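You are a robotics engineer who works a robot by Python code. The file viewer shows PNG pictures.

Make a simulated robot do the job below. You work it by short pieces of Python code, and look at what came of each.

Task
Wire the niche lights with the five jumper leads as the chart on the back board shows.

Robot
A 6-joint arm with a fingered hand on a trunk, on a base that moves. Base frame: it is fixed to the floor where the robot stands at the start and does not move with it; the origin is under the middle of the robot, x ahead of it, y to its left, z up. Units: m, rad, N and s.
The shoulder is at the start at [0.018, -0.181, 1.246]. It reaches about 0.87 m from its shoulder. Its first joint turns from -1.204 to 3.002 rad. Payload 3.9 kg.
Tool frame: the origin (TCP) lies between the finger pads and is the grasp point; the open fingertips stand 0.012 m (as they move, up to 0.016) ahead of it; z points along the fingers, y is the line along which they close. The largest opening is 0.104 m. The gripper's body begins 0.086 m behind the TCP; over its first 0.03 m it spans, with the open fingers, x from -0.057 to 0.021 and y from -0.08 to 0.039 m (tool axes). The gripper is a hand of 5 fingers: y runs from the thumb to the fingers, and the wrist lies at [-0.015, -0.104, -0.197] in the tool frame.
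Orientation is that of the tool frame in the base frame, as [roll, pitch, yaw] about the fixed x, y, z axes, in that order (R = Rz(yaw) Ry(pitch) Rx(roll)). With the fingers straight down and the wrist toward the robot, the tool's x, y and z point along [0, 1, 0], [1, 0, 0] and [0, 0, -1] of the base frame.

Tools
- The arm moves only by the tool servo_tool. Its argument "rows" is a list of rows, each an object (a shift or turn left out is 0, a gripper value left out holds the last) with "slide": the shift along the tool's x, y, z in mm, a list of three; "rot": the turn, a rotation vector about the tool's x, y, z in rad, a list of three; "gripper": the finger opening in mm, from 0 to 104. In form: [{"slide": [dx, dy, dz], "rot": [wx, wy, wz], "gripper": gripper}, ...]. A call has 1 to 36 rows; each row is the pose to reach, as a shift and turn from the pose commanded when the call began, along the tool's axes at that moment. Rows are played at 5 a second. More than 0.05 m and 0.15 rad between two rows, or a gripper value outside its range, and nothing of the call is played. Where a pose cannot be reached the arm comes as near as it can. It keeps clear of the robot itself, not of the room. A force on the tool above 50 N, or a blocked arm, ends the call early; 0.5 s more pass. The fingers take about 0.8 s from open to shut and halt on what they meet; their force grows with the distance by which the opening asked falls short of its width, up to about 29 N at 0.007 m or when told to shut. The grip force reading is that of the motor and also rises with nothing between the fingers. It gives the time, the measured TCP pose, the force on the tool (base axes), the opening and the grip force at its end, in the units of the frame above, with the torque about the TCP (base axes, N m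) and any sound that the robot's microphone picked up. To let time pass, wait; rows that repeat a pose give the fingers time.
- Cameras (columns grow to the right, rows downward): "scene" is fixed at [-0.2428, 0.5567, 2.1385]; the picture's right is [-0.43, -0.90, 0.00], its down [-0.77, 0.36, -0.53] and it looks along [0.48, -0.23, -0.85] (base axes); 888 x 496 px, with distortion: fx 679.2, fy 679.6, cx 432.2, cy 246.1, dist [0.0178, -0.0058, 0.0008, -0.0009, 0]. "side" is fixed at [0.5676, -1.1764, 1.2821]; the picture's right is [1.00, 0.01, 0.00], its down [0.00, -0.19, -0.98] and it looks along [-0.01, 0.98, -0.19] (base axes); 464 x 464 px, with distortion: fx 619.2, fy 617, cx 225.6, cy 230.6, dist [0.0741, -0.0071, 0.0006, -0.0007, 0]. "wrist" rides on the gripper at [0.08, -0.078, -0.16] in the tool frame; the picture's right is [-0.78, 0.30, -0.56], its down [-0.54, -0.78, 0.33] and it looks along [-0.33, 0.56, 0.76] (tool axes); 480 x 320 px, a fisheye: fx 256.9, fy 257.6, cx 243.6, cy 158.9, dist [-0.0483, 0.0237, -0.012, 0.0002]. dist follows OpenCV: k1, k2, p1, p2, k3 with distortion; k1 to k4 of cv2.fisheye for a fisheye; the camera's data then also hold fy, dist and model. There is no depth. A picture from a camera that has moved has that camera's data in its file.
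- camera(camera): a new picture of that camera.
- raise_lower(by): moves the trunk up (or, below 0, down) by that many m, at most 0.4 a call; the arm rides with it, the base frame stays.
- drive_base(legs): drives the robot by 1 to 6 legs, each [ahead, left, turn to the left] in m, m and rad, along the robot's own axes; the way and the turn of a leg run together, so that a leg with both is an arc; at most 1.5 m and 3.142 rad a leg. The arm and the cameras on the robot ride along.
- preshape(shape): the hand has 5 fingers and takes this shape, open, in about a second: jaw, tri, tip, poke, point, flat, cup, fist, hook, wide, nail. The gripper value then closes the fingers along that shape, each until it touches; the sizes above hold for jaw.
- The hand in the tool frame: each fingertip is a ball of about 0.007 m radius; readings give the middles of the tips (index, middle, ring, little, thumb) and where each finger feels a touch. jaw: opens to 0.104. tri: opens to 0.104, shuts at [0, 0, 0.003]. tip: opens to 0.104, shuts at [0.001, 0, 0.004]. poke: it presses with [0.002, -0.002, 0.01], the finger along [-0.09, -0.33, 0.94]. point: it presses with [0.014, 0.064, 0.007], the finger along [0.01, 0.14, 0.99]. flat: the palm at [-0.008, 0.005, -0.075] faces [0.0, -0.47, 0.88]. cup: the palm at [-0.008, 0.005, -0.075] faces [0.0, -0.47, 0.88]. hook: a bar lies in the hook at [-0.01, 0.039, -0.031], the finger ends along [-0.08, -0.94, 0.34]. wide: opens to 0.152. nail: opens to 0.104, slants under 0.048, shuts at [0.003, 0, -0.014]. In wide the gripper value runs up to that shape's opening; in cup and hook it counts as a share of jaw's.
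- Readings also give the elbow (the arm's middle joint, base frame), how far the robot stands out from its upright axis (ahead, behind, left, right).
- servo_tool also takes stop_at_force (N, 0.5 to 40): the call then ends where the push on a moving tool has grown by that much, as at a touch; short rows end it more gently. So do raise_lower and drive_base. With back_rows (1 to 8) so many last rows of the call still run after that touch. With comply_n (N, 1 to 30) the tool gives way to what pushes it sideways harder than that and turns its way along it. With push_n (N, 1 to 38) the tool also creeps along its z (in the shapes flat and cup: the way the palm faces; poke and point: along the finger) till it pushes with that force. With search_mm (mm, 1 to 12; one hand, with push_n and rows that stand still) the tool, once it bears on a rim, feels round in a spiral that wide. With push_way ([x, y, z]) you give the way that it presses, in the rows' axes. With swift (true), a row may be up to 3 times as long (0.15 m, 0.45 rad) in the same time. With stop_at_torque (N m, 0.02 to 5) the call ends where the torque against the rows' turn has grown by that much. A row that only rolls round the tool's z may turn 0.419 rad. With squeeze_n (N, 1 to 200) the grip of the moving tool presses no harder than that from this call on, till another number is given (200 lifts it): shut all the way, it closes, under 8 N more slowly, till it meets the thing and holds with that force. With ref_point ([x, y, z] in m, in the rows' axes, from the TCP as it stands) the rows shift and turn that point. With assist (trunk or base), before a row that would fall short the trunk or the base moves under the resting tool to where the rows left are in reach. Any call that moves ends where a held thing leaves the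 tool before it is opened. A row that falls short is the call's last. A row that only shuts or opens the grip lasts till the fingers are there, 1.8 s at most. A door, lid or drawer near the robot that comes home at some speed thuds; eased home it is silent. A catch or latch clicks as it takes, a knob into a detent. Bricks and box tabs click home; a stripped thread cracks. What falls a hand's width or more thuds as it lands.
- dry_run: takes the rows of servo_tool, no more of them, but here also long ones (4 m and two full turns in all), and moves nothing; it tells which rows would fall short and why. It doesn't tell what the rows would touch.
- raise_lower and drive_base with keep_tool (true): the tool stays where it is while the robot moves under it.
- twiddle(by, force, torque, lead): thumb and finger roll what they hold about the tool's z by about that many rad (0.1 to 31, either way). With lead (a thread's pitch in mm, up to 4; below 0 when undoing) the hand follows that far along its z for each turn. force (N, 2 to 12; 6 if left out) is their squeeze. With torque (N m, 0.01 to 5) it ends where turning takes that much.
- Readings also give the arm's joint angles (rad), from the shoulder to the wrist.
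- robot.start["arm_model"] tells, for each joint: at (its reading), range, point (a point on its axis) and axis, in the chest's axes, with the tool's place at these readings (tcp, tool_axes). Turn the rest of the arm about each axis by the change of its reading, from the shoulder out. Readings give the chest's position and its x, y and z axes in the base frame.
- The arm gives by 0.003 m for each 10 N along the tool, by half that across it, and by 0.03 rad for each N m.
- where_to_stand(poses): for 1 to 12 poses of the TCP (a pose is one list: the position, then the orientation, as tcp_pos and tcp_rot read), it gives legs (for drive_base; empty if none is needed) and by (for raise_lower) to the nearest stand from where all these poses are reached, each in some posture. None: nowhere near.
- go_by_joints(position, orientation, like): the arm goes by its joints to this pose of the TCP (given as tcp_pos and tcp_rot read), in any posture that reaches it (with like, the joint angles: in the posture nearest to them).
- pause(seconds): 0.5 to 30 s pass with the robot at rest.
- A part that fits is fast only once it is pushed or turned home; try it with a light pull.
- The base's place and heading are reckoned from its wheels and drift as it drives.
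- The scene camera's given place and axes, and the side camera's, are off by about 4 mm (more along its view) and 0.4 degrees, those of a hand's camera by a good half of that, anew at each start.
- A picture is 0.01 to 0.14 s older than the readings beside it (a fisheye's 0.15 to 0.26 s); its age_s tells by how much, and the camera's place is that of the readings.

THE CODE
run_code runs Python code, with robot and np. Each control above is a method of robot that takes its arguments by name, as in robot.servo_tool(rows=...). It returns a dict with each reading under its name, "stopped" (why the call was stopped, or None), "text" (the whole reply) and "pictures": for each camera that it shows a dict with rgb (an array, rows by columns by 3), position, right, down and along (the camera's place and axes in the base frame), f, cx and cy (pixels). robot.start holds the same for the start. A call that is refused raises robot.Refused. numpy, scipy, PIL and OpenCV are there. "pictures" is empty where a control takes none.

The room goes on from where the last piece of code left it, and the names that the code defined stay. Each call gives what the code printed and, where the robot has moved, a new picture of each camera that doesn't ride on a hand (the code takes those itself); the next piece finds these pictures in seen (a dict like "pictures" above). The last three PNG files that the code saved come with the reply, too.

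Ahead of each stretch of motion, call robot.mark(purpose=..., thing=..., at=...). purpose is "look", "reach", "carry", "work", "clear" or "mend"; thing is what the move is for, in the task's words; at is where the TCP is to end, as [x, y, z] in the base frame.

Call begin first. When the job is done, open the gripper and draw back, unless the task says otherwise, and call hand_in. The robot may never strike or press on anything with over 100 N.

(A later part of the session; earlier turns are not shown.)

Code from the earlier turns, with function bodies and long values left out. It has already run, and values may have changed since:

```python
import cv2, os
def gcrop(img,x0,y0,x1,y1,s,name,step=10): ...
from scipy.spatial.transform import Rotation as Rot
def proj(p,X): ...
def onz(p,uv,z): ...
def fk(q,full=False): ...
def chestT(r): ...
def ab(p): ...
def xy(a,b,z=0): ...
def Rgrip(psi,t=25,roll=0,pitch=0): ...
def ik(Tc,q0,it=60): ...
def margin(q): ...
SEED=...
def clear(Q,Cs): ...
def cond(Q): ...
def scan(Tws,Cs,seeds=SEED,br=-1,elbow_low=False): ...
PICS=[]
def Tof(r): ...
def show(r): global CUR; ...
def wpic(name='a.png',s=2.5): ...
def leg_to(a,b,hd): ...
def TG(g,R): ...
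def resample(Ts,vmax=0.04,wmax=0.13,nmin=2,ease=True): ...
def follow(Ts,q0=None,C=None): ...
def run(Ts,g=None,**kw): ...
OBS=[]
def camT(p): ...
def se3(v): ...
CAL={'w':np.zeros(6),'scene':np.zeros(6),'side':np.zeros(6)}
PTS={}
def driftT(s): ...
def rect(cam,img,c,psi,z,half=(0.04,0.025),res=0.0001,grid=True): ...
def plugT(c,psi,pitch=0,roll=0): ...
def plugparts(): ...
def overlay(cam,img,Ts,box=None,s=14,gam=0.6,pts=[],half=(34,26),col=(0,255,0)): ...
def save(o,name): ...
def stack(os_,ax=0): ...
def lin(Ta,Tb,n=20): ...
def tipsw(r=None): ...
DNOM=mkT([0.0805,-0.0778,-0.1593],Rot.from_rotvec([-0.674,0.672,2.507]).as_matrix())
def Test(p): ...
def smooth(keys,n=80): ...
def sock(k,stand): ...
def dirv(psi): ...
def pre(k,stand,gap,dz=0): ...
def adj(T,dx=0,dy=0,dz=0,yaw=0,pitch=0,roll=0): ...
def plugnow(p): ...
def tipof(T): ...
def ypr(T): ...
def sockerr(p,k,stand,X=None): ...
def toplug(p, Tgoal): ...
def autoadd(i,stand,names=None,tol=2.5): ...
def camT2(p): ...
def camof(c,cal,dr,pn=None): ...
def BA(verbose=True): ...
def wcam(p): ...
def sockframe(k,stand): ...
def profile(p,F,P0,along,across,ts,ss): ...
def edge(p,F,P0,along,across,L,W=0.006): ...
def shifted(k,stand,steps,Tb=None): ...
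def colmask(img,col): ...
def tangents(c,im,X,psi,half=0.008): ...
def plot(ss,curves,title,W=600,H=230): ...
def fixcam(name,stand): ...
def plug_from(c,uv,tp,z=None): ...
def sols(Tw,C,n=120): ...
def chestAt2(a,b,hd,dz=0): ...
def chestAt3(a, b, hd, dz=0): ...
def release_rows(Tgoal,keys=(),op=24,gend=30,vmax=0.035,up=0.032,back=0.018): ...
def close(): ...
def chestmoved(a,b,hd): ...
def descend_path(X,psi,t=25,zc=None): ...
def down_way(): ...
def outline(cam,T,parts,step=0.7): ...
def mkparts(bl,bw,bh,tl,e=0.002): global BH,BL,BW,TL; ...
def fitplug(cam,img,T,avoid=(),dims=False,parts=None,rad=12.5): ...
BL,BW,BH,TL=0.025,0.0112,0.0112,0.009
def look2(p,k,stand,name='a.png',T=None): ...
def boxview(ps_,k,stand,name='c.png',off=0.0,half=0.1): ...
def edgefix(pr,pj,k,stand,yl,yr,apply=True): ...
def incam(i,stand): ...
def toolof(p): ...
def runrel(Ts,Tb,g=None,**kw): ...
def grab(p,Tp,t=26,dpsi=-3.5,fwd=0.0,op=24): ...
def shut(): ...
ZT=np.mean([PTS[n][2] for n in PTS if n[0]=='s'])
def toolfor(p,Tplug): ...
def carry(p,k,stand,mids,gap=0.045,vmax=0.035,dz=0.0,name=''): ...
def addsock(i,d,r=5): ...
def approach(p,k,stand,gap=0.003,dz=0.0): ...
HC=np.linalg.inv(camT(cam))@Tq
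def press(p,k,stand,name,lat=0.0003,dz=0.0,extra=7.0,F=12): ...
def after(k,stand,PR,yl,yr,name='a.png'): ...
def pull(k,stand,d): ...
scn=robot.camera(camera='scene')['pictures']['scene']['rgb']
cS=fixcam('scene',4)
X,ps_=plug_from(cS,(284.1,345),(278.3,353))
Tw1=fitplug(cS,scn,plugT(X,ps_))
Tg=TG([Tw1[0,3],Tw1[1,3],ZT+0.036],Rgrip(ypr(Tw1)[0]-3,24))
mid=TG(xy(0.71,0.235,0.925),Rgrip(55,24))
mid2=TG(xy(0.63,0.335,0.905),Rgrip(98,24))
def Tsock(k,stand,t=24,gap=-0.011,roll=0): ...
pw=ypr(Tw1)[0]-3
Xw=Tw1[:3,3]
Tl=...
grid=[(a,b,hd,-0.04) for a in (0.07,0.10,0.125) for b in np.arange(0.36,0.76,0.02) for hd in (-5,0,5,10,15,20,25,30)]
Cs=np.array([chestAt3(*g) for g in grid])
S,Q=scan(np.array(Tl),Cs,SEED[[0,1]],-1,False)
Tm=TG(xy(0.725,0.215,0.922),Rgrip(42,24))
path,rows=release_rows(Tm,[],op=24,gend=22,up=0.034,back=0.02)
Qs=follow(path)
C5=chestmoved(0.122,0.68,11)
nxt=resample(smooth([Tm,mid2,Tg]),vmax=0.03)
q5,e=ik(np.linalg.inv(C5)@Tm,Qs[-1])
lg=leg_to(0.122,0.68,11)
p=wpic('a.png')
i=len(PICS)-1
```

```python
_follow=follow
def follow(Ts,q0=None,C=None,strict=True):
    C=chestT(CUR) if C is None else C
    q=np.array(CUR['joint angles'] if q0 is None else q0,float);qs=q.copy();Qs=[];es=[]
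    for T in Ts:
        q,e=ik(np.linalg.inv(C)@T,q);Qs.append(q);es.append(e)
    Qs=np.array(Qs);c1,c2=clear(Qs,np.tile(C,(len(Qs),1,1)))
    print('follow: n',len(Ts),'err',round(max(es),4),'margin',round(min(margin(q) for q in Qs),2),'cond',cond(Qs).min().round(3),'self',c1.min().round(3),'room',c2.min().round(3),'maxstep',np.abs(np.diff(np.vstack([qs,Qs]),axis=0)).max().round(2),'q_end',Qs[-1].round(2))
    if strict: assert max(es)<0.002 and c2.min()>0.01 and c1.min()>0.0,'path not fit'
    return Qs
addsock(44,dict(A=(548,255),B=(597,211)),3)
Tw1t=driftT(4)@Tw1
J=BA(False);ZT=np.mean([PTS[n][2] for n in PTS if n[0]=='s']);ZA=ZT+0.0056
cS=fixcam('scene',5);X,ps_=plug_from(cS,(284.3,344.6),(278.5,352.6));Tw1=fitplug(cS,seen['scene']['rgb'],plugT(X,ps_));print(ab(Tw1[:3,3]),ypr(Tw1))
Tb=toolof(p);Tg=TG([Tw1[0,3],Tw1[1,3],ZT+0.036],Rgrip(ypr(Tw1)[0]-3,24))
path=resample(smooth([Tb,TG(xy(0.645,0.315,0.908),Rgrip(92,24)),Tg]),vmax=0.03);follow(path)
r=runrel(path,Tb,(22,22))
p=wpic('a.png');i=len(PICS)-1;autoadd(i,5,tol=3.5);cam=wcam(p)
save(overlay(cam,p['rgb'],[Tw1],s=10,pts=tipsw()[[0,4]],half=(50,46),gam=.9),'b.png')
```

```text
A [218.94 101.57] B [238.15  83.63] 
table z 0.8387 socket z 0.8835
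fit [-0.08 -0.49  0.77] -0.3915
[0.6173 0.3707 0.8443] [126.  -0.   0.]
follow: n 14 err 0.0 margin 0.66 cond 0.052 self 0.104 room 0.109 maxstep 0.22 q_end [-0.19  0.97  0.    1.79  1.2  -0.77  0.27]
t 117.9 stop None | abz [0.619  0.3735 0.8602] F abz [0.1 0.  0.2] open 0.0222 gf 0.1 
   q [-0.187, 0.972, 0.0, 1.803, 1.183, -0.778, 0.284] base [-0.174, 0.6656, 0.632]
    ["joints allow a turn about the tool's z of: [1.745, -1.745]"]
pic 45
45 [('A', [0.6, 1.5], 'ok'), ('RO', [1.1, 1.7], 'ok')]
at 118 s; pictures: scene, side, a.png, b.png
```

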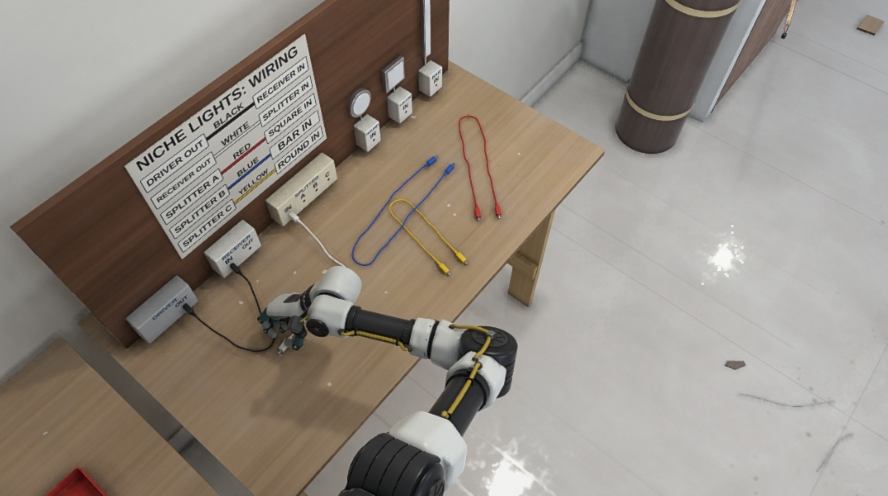

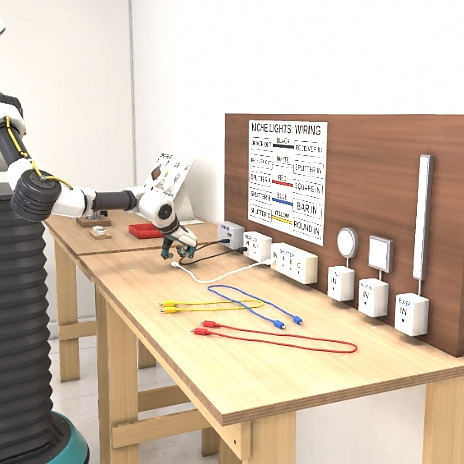

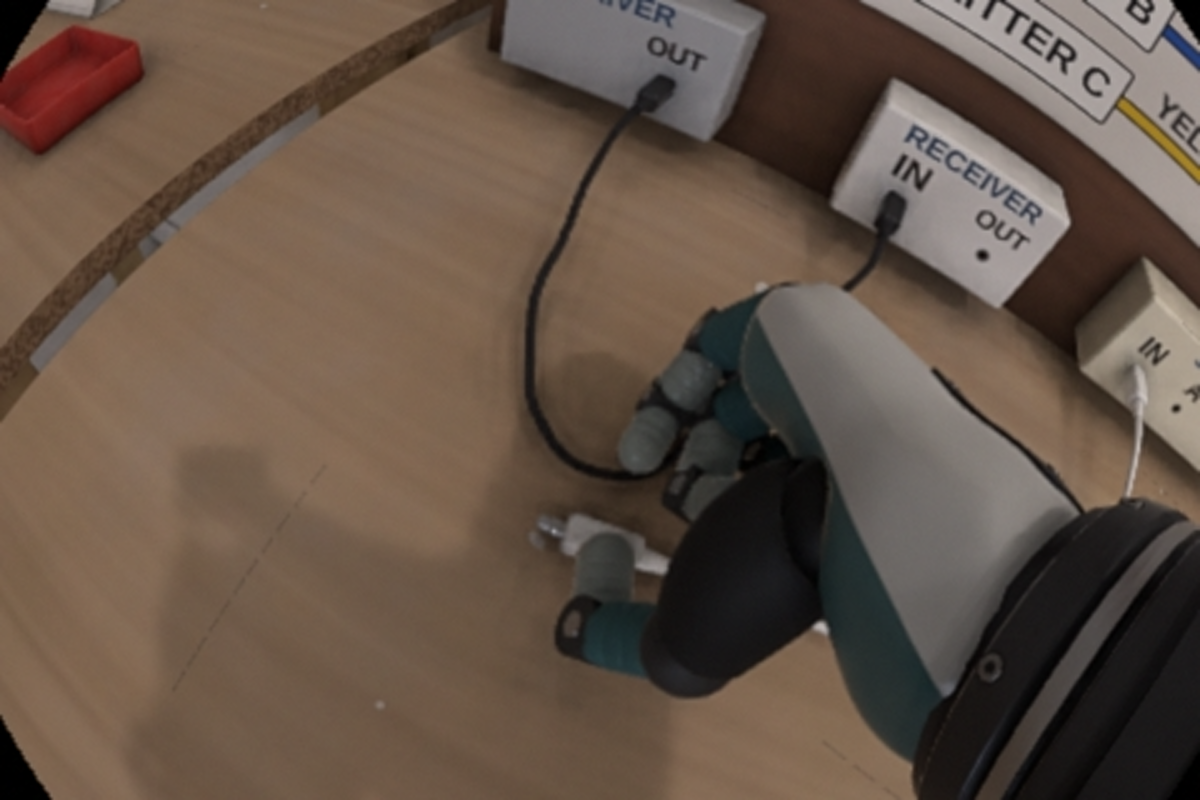

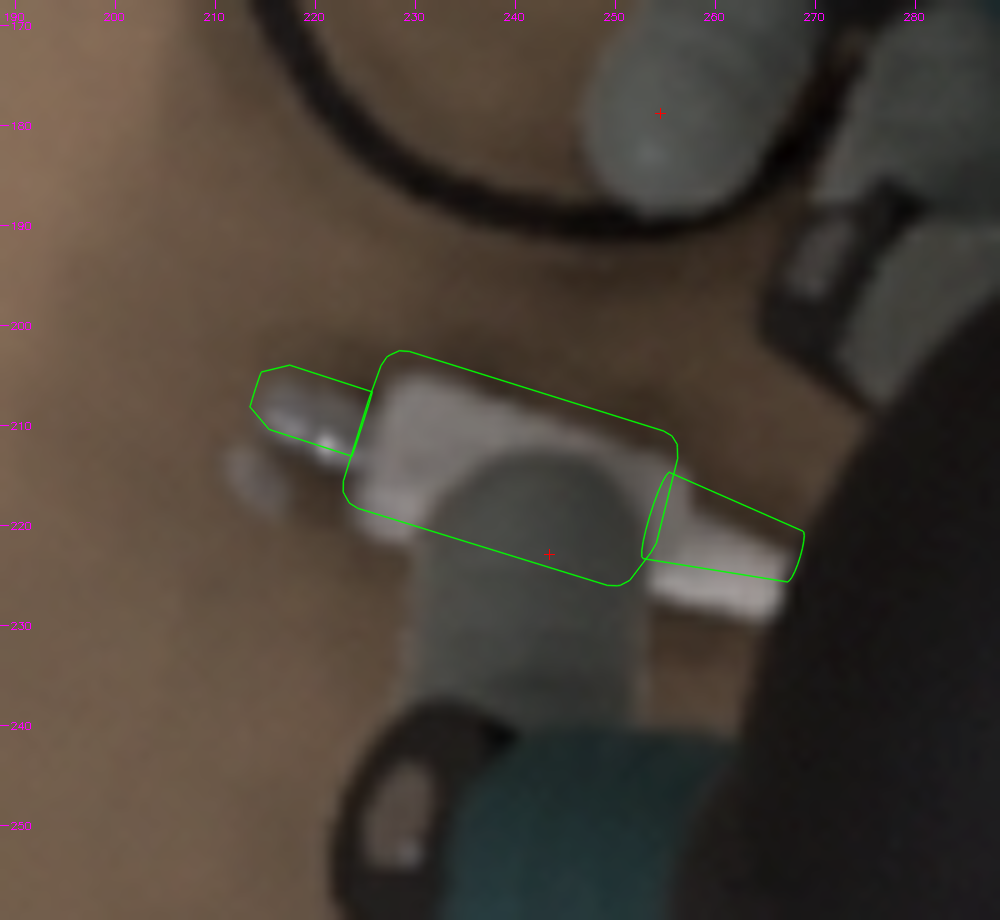

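```python
Tw1=fitplug(cam,p['rgb'],adj(Tw1,-1.2,2.2,0,-1),[np.array([242,224])],rad=12);print(ab(Tw1[:3,3]),ypr(Tw1))
save(overlay(cam,p['rgb'],[Tw1],s=10,half=(40,30),gam=.9),'a.png')
r=grab(p,Tw1,t=24,dpsi=-3,fwd=-0.0018,op=21)
p=wpic(None);i=len(PICS)-1;autoadd(i,5,tol=3.5);cam=wcam(p)
save(overlay(cam,p['rgb'],[Tw1],s=10,pts=tipsw()[[0,4]],half=(50,50),gam=.9),'b.png');print(proj(cam,Tw1[:3,3]))
```

```text
fit [-0.28 -0.17 -1.04] -0.2759
[0.6156 0.3689 0.8443] [122.9  -0.    0. ]
follow: n 8 err 0.0 margin 0.73 cond 0.069 self 0.135 room 0.077 maxstep 0.04 q_end [-0.18  0.88  0.    1.73  1.12 -0.76  0.26]
t 120.0 stop stopped in row 7: the force on the tool changed by as much as was asked; the commanded pose now lies on the row's line, as far along as the tool got | abz [0.6172 0.3701 0.8332] F abz [-0.4 -0.2  0. ] open 0.0215 gf 0.1 
   q [-0.194, 0.897, 0.0, 1.766, 1.1, -0.756, 0.293] base [-0.174, 0.6656, 0.632]
    ["joints allow a turn about the tool's z of: [1.745, -1.571]", "stopped in row 7: the force on the tool changed by as much as was asked; the commanded pose now lies on the row's line, as far along as the tool got"]
tips over table [0.0091 0.009 ]
pic 46
46 [('RO', [0.4, 1.7], 'ok'), ('SI', [-2.3, 2.3], 'ok'), ('s3', [0.3, 1.7], 'ok'), ('s4', [0.6, 1.8], 'ok')]
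[245.2434 201.1011]
at 120 s; pictures: scene, side, a.png, b.png
```

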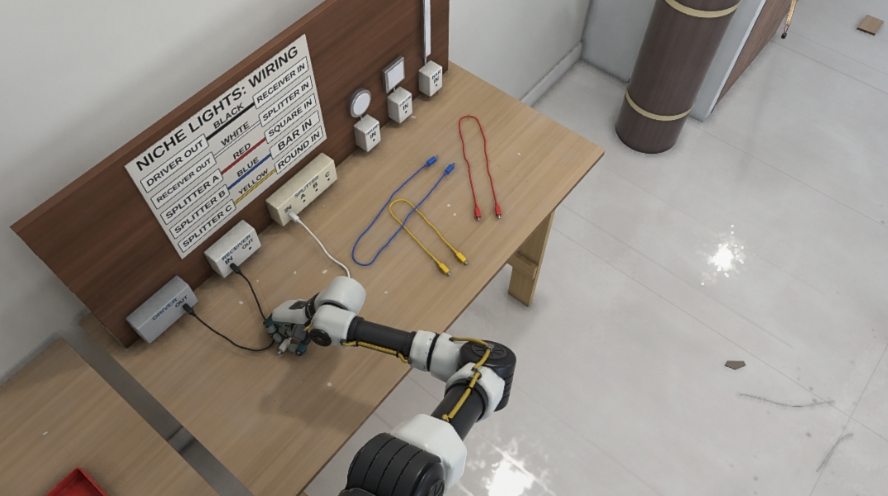

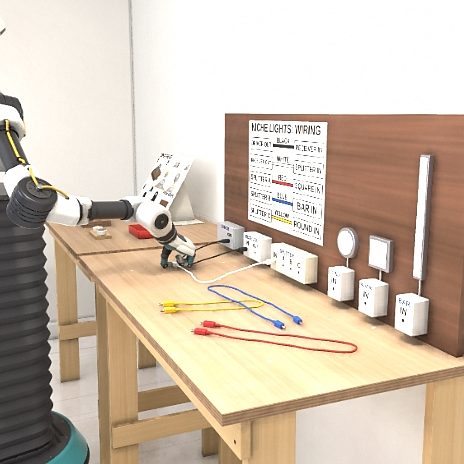

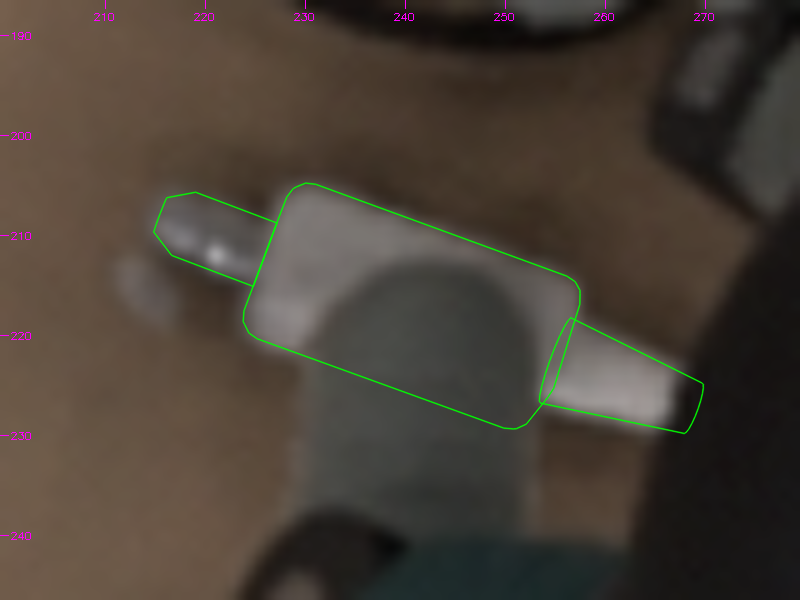

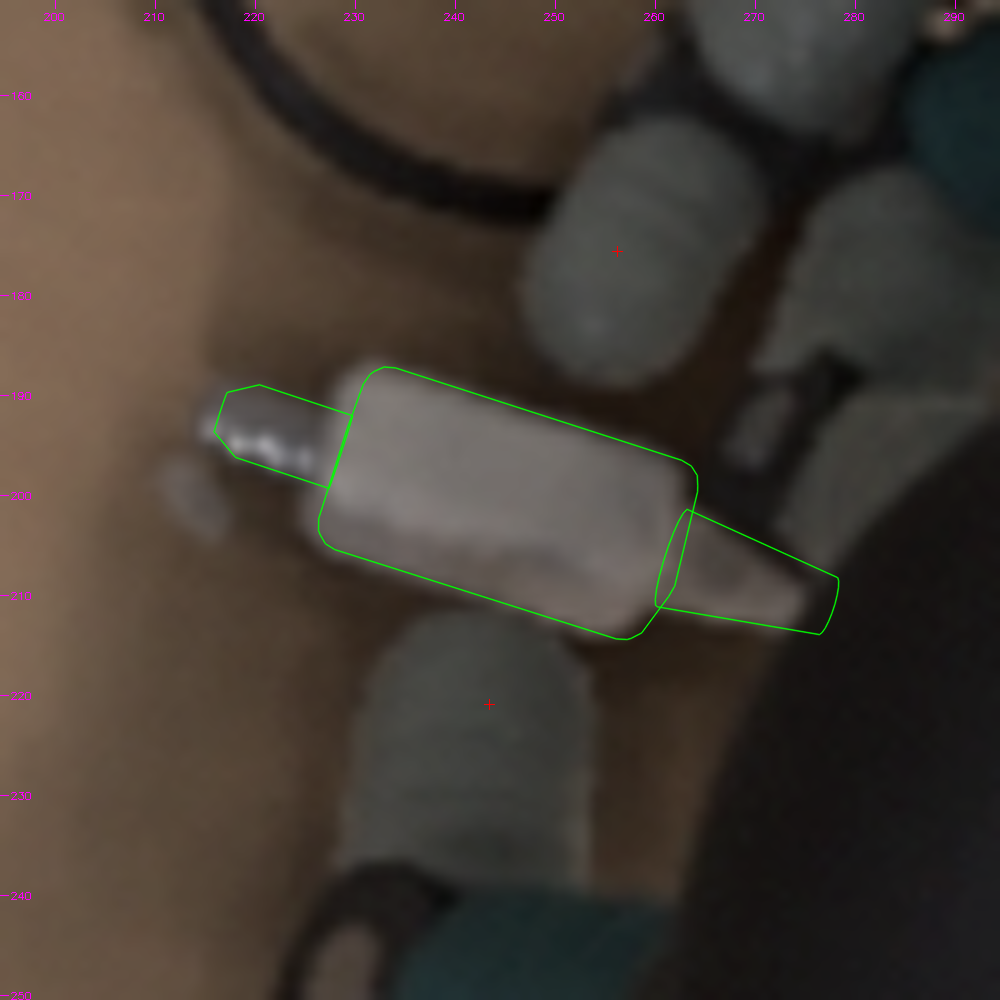

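```python
OBS[:]=[o for o in OBS if not(o[0]==46 and o[1]=='SI')]
SEATED={'DO','RI','SI'}
_autoadd=autoadd
def autoadd(i,stand,names=None,tol=2.5):
    _autoadd(i,stand,[n for n in PTS if n not in SEATED and (names is None or n in names)],tol)
def shut(fwd=0.0):
    T=Tof(CUR);d=T[:3,0]*[1,1,0];d/=np.linalg.norm(d);s=[float(x) for x in T[:3,:3].T@d*fwd]
    r=robot.servo_tool(rows=[{'slide':s,'gripper':0}]*4,squeeze_n=6,push_n=3,push_way=down_way());show(r)
    print(r['fingertips'][0],r['fingertips'][4],'tips over table',(tipsw()[[0,4],2]-ZT).round(4));return r
def held(stand,uv=(247,201.8),name='b.png'):
    global HC
    p=wpic(None);i=len(PICS)-1;autoadd(i,stand,tol=3.5);cam=wcam(p);T=toolof(p)
    psi=np.degrees(np.arctan2(T[1,0],T[0,0]))+3
    # depth: the plug's axis lies in the plane found for the nail pinch
    z=(T@np.r_[0.0022,-0.0019,-0.0107,1])[2];print('axis over table by the pinch',round(z-ZT,4))
    Tq=fitplug(cam,p['rgb'],plugT(onz(cam,uv,z),psi),proj(cam,tipsw()[[0,4]]))
    HC=np.linalg.inv(camT(cam))@Tq;print('plug px',proj(cam,Tq[:3,3]),'yaw in hand',round(ypr(Tq)[0]-psi+3,1),'in tool',(DNOM@se3(CAL['w'])@HC)[:3,3])
    save(overlay(cam,p['rgb'],[Tq],s=10,pts=tipsw()[[0,4]],half=(44,36),gam=.9),name);return p
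r=shut(1.5);p=held(5,(246,201.8))
```

```text
t 121.4 stop None | abz [0.6167 0.3714 0.8344] F abz [ 1.  -1.1  2.1] open 0.0083 gf 5.9 
   q [-0.194, 0.894, 0.0, 1.768, 1.096, -0.757, 0.295] base [-0.174, 0.6656, 0.632]
    ['mean force: [1.3, 0.31, 1.41]', 'touch: [[0.0024, 0.0047, -0.0126], -, -, -, [0.0022, -0.0075, -0.0126]]', "joints allow a turn about the tool's z of: [1.745, -1.571]"]
[0.0036, 0.0109, -0.0139] [0.0029, -0.013, -0.0163] tips over table [0.0099 0.0117]
pic 47
47 [('RO', [1.3, 2.1], 'ok'), ('s3', [1.2, 2.3], 'ok'), ('s4', [1.1, 2.3], 'ok')]
axis over table by the pinch 0.0059
fit [-0.18 -0.42 -0.52] -0.2661
plug px [246.3746 201.362 ] yaw in hand 2.0 in tool [ 0.003  -0.0016 -0.0104]
at 121 s; pictures: scene, side, b.png
```

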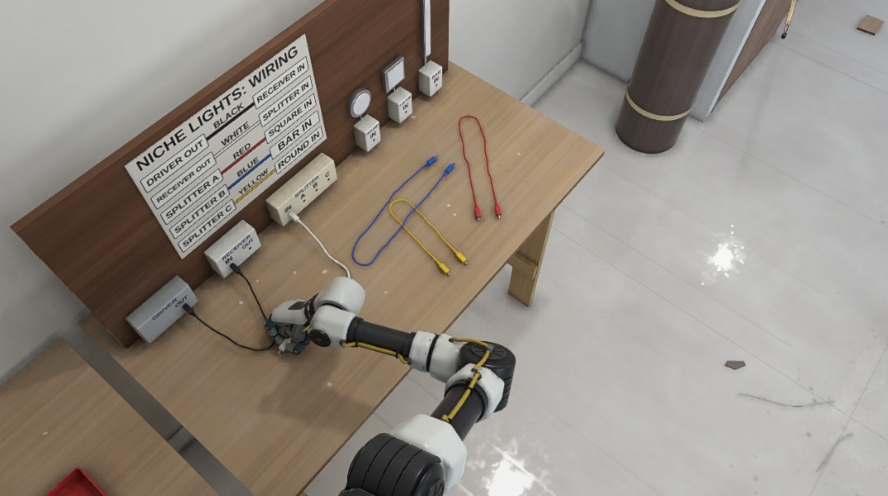

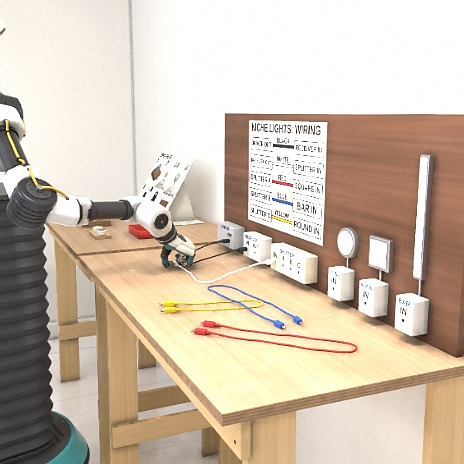

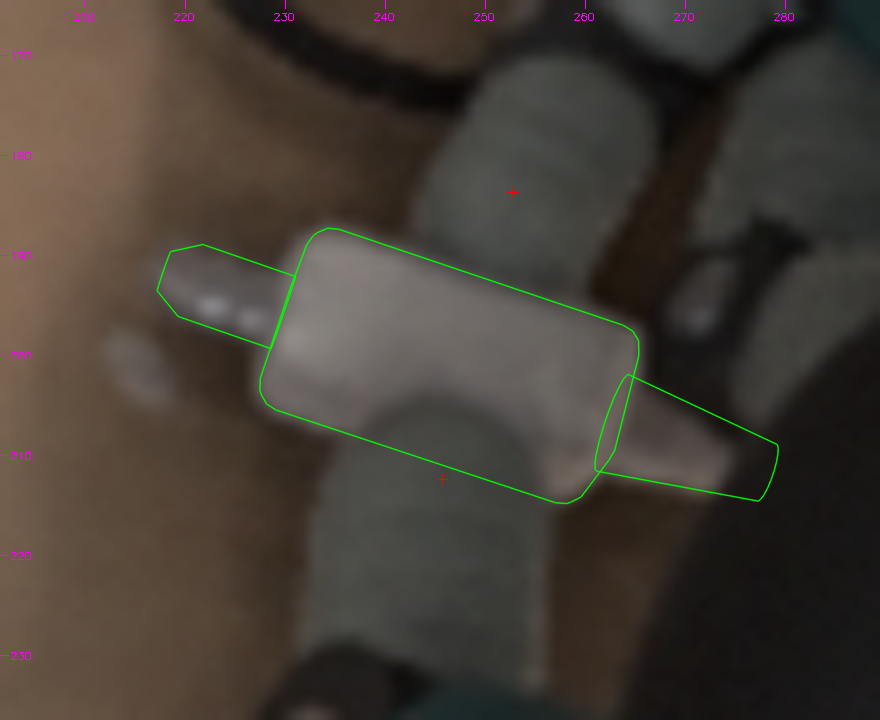

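```python
import inspect
sc=robot.camera(camera='scene')['pictures']['scene']['rgb']
gcrop(sc,230,90,560,330,3,'a.png')
save(cv2.resize(p['rgb'],None,fx=2.5,fy=2.5,interpolation=cv2.INTER_CUBIC),'b.png')
print(len(PICS),p is PICS[47])
Tb=toolof(p);mids=[plugT(xy(0.63,0.33,0.888),95), plugT(xy(0.69,0.28,0.892),45)]
Tg=toolfor(p,pre('RO',5,0.045,0));k1=Tb.copy();k1[2,3]+=0.022;k0=Tb.copy();k0[2,3]+=0.008
path=[k0]+resample(smooth([k0,k1]+[toolfor(p,m) for m in mids]+[Tg]),vmax=0.035)
Q=follow(path+[toolfor(p,pre('RO',5,g,0)) for g in (0.03,0.01,-0.009)],strict=False)
print(ab(sock('RO',5)[0]),ab(sock('SI',5)[0]),ab(sock('RI',5)[0]),ab(plugnow(p)[:3,3]))
```

```text
48 True
follow: n 20 err 0.0 margin 0.63 cond 0.056 self 0.06 room 0.08 maxstep 0.25 q_end [ 0.77  0.33  0.    0.68 -0.48 -1.15  1.9 ]
[0.8219 0.2624 0.8835] [0.8194 0.1426 0.8836] [0.8229 0.3164 0.8836] [0.6146 0.3688 0.8446]
at 121 s; pictures: a.png, b.png
```

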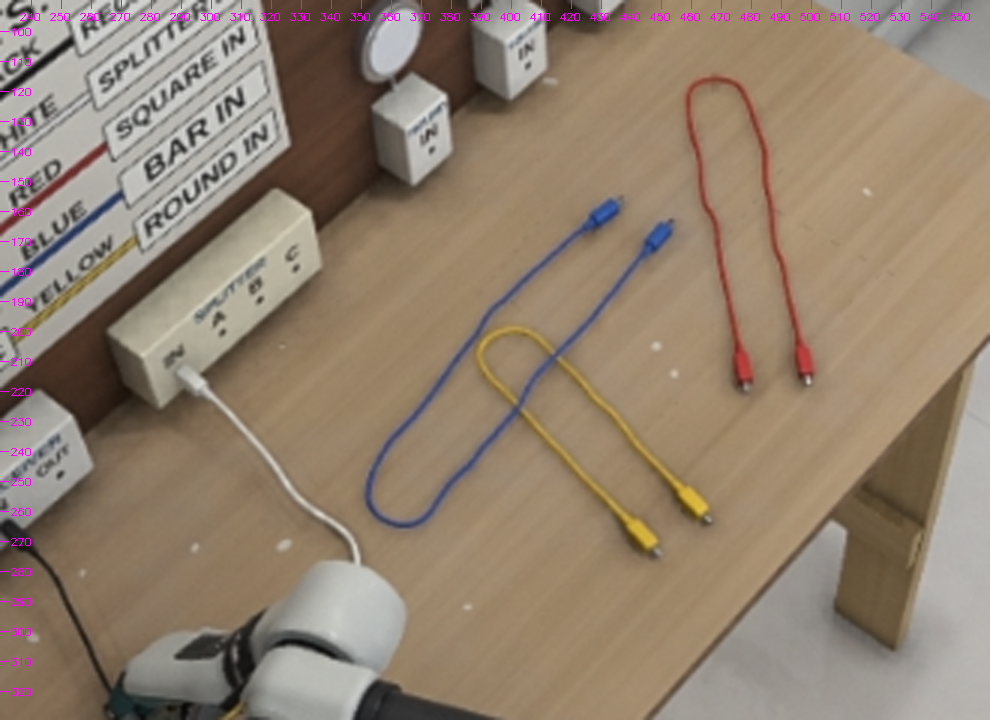

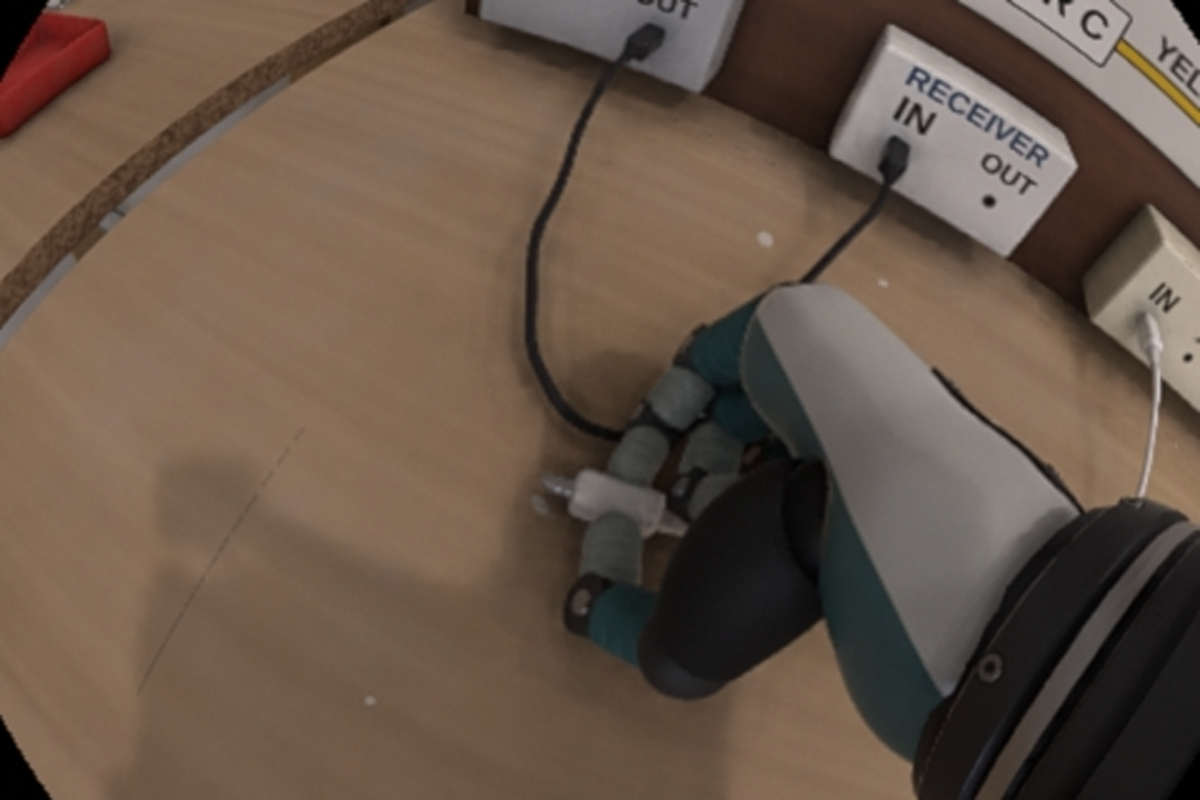

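```python
r=carry(p,'RO',5,mids,name="white lead's second plug")
p=wpic('a.png');PR=p;i=len(PICS)-1
autoadd(i,5,tol=3.5)
print(i,proj(wcam(p),sock('RO',5)[0])*2.5)
sockerr(p,'RO',5);look2(p,'RO',5,'b.png')
```

```text
follow: n 17 err 0.0 margin 0.63 cond 0.056 self 0.06 room 0.09 maxstep 0.25 q_end [ 0.51  0.37  0.    1.1  -0.38 -1.33  1.87]
t 125.9 stop None | abz [0.7563 0.2629 0.8724] F abz [-0.  -1.  -0.2] open 0.0056 gf 13.6 
   q [0.508, 0.363, 0.0, 1.115, -0.384, -1.354, 1.862] base [-0.174, 0.6656, 0.632]
    ['touch: [[0.0008, 0.004, -0.0107], -, -, -, [0.0012, -0.0078, -0.0106]]', "joints allow a turn about the tool's z of: [1.047, -2.967]"]
pic 48
48 [('s13', [-0.9, -1.0], 'ok'), ('s3', [-0.2, -1.6], 'ok'), ('s8', [-0.0, -0.8], 'ok'), ('s9', [0.1, -0.9], 'ok')]
48 [403.6713 419.3317]
socket from tip: ahead 44.9 left -1.7 up 1.3 mm; plug ypr [23.8 -0.5  0.1] want 23.8
at 126 s; pictures: scene, side, a.png, b.png
```

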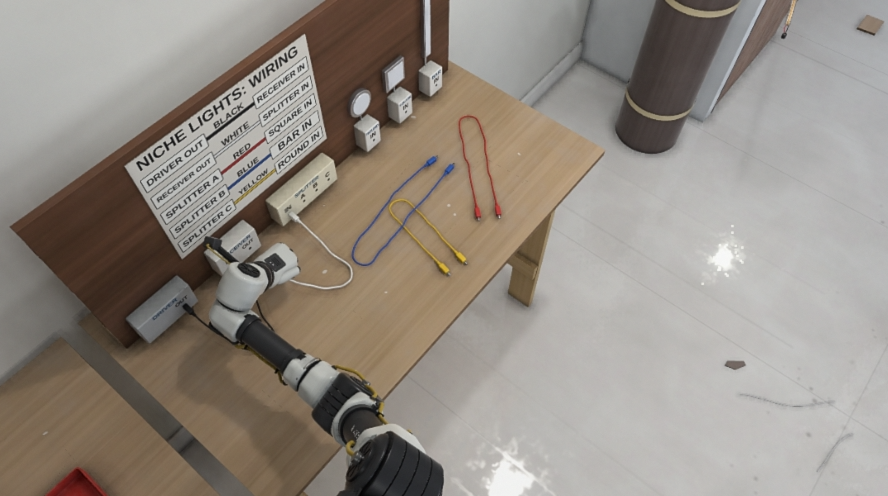

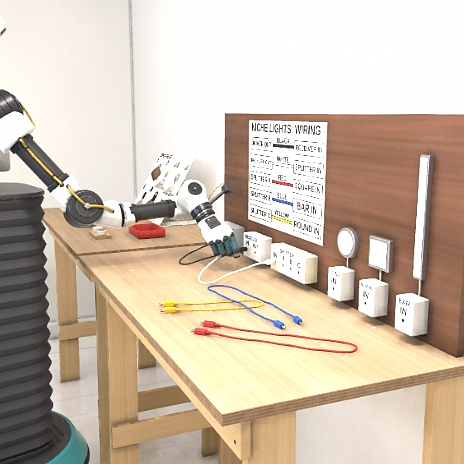

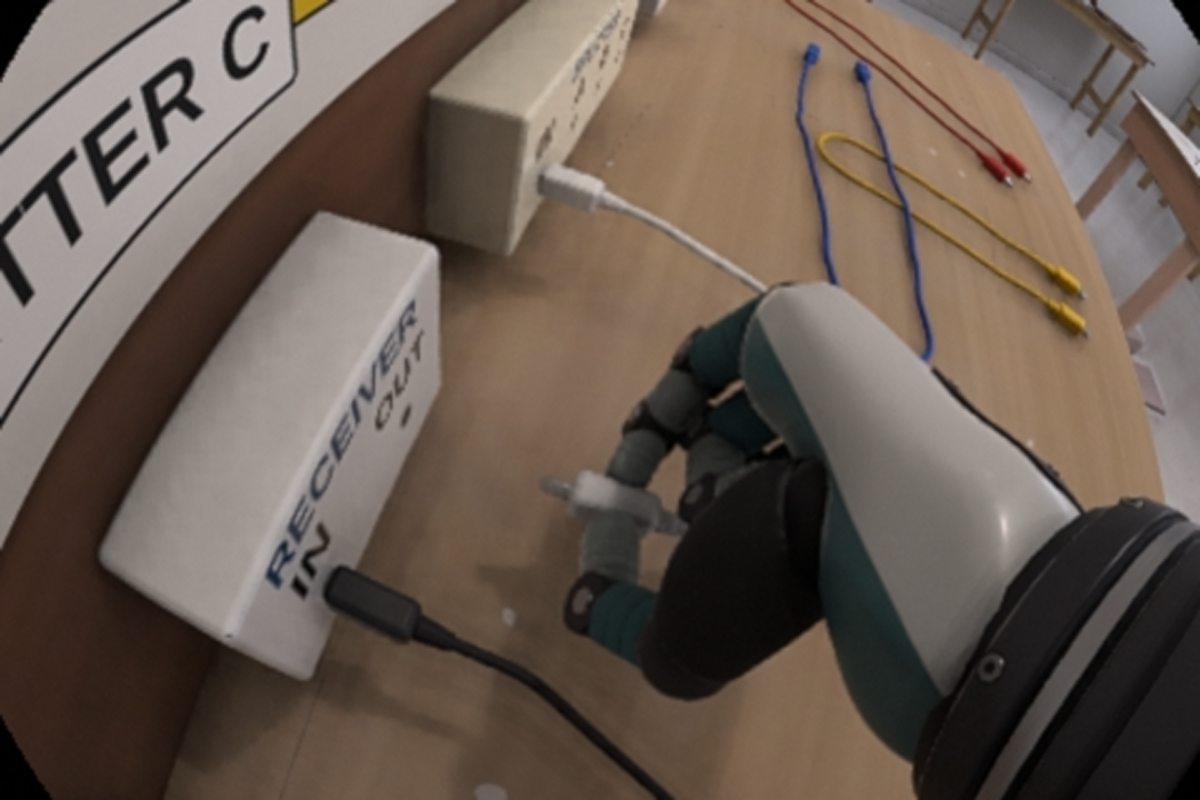

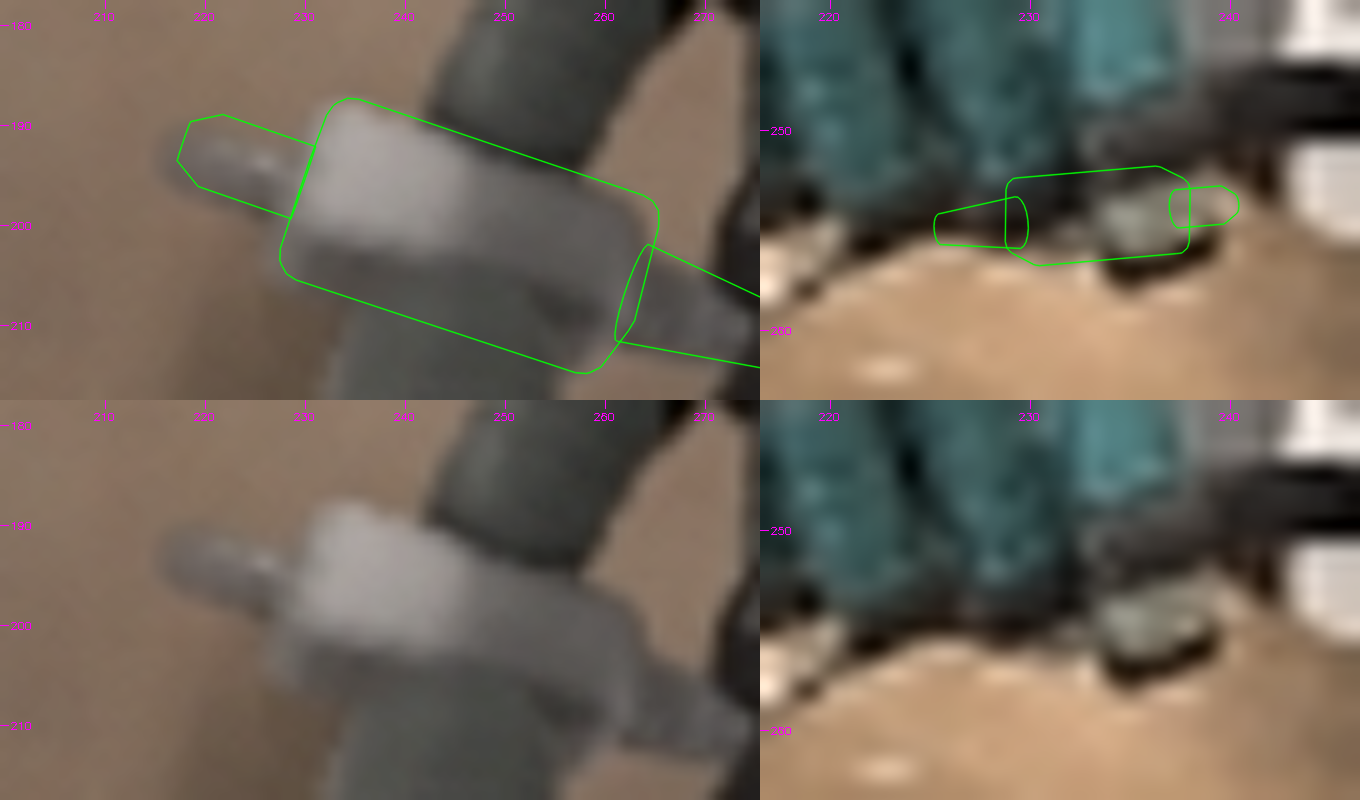

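```python
addsock(48,{'RO':(406,416)},3)
BA(False);ZT=np.mean([PTS[n][2] for n in PTS if n[0]=='s']);ZA=ZT+0.0056
cam=wcam(p)
T0=plugnow(p);T1=fitplug(cam,p['rgb'],T0,proj(cam,tipsw()[[0,4]]))
print(ab(T1[:3,3]-T0[:3,3])*1000,ypr(T1),proj(cam,T1[:3,3]))
print(proj(cam,sock('RO',5)[0])*2.5)
look2(p,'RO',5,'b.png',T1)
X=sock('RO',5)[0];c=proj(cam,X).astype(int)
save(overlay(cam,p['rgb'],[],(c[0]-20,c[1]-15,c[0]+20,c[1]+15),16,gam=1,pts=[X]),'a.png')
boxview([PR],'RO',5,off=0.025)
```

```text
RO [161.92 166.05] 
table z 0.8384 socket z 0.8833
fit [0.71 0.78 0.61] -0.1873
[ 0.7274  0.7632 -0.0034] [25.  -0.5  0.2] [245.1556 201.9891]
[404.5672 415.1497]
at 126 s; pictures: b.png, a.png, c.png
```

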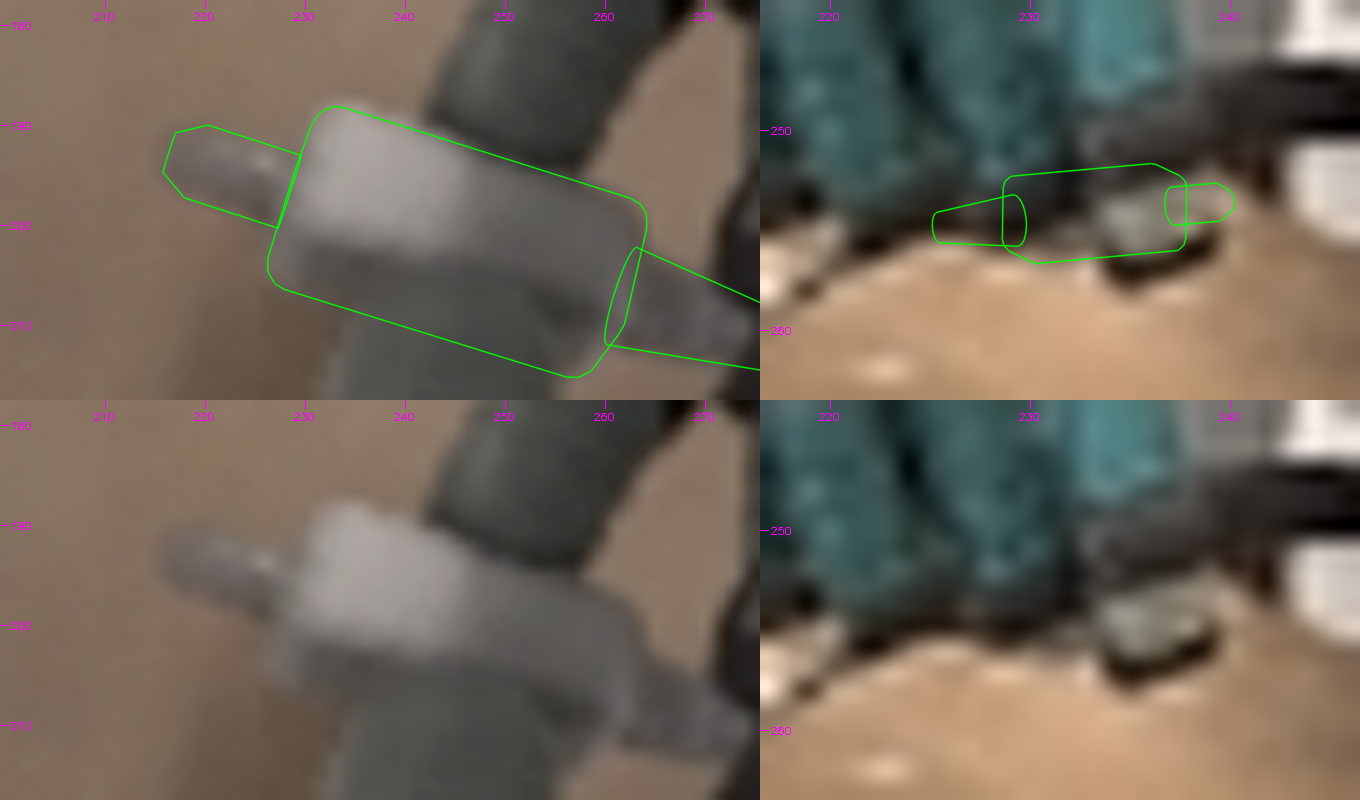

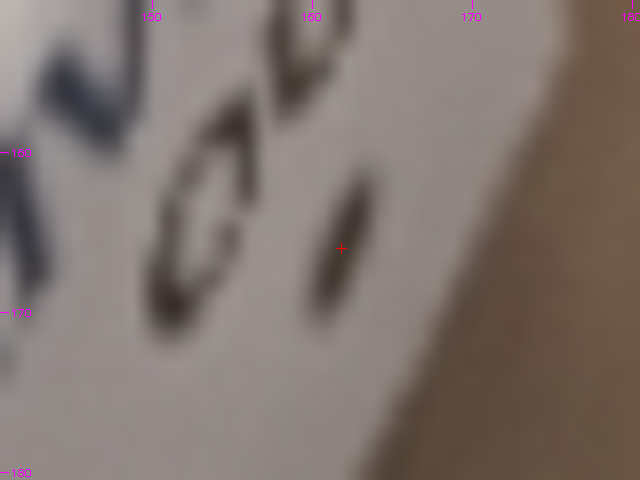

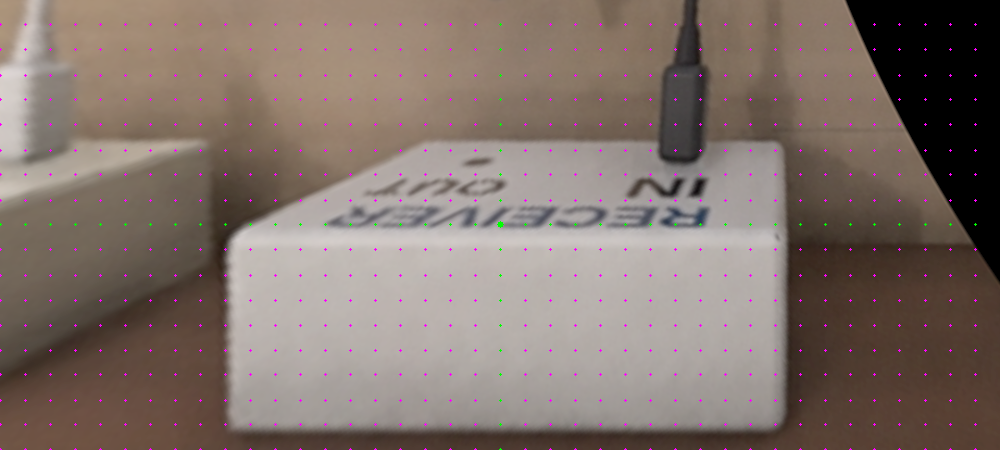

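```python
HC=np.linalg.inv(camT(cam))@T1
sockerr(p,'RO',5)
r=approach(p,'RO',5)
p=after('RO',5,PR,0.0822,-0.0294)
```

```text
socket from tip: ahead 44.5 left -4.3 up 1.4 mm; plug ypr [25.  -0.5  0.2] want 23.9
follow: n 6 err 1.8739 margin 0.0 cond 0.002 self -0.05 room -0.191 maxstep 2.48 q_end [ 0.47  0.02  0.    0.19 -2.86 -0.29  3.  ]
Traceback (most recent call last):
  File "code90", line 3, in <module>
    r=approach(p,'RO',5)
  File "code77", line 12, in approach
    path=resample(smooth([Tb,m,Tg]),vmax=0.012);follow(path);return runrel(path,Tb)
                                                ~~~~~~^^^^^^
  File "code83", line 10, in follow
    if strict: assert max(es)<0.002 and c2.min()>0.01 and c1.min()>0.0,'path not fit'
                      ^^^^^^^^^^^^^^^^^^^^^^^^^^^^^^^^^^^^^^^^^^^^^^^^
AssertionError: path not fit
at 126 s; pictures: none, as the robot has not moved
```

```python
import dis
names=set()
for n,v in list(globals().items()):
    if inspect.isfunction(v) and v.__code__.co_filename.startswith('code'):
        def walk(co):
            for ins in dis.get_instructions(co):
                if ins.opname=='LOAD_GLOBAL': names.add(ins.argval)
            for k_ in co.co_consts:
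                if inspect.iscode(k_): walk(k_)
        walk(v.__code__)
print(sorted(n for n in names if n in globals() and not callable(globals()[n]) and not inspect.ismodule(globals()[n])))
print(robot.start['arm_model'].keys() if hasattr(robot.start['arm_model'],'keys') else robot.start['arm_model'])
```

```text
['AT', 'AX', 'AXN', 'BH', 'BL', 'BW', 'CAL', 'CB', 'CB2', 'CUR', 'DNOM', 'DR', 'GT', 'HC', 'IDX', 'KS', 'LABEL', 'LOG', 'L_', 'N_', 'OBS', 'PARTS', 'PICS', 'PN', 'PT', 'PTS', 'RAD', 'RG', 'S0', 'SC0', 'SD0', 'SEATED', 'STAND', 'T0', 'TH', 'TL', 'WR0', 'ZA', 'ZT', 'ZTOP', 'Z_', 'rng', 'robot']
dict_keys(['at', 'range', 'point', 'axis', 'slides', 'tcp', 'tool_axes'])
at 126 s; pictures: none, as the robot has not moved
```

```python
am=robot.start['arm_model'];print(am['tcp'],am['tool_axes'])
for tr in (0,1):
    T0=np.eye(4);T0[:3,3]=am['tcp'];A_=np.array(am['tool_axes'],float);A_=A_.T if tr else A_
    T0[:3,:3]=Rot.from_matrix(A_).as_matrix()
    E_=np.linalg.inv(chestT(CUR)@fk(np.array(CUR['joint angles'])))@Tof(CUR)
    print(tr,E_[:3,3],Rot.from_matrix(E_[:3,:3]).as_rotvec())
```

```text
[0.4747, -0.3813, -0.1614] [[-0.0003, 1.0, -0.0058], [0.9995, 0.0005, 0.0322], [0.0322, -0.0058, -0.9995]]
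0 [-0.001   0.0041  0.0026] [-0.0365 -0.0411 -0.0003]
1 [-0.0009  0.004   0.0028] [ 0.0015 -0.0031  0.0001]
at 126 s; pictures: none, as the robot has not moved
```

```python
r=approach(p,'RO',5)
p=after('RO',5,PR,0.0822,-0.0294)
```

```text
follow: n 6 err 0.0 margin 0.68 cond 0.07 self 0.06 room 0.09 maxstep 0.07 q_end [ 0.7   0.34  0.    0.79 -0.46 -1.21  1.91]
t 127.6 stop None | abz [0.8001 0.2586 0.8749] F abz [ 1.1 -0.2 -0.4] open 0.0056 gf 13.9 
   q [0.693, 0.337, 0.0, 0.813, -0.461, -1.223, 1.902] base [-0.174, 0.6656, 0.632]
    ['touch: [[0.0008, 0.004, -0.0101], -, -, -, [0.001, -0.0076, -0.011]]', "joints allow a turn about the tool's z of: [0.349, -2.618]"]
pic 49
edges [[81.99, -29.39], [82.14, -29.56]] camera really: left -0.12 up -0.34 mm
socket from tip: ahead 1.5 left 0.4 up -1.7 mm; plug ypr [24.   0.3 -0.1] want 23.9
at 128 s; pictures: scene, side, a.png
```

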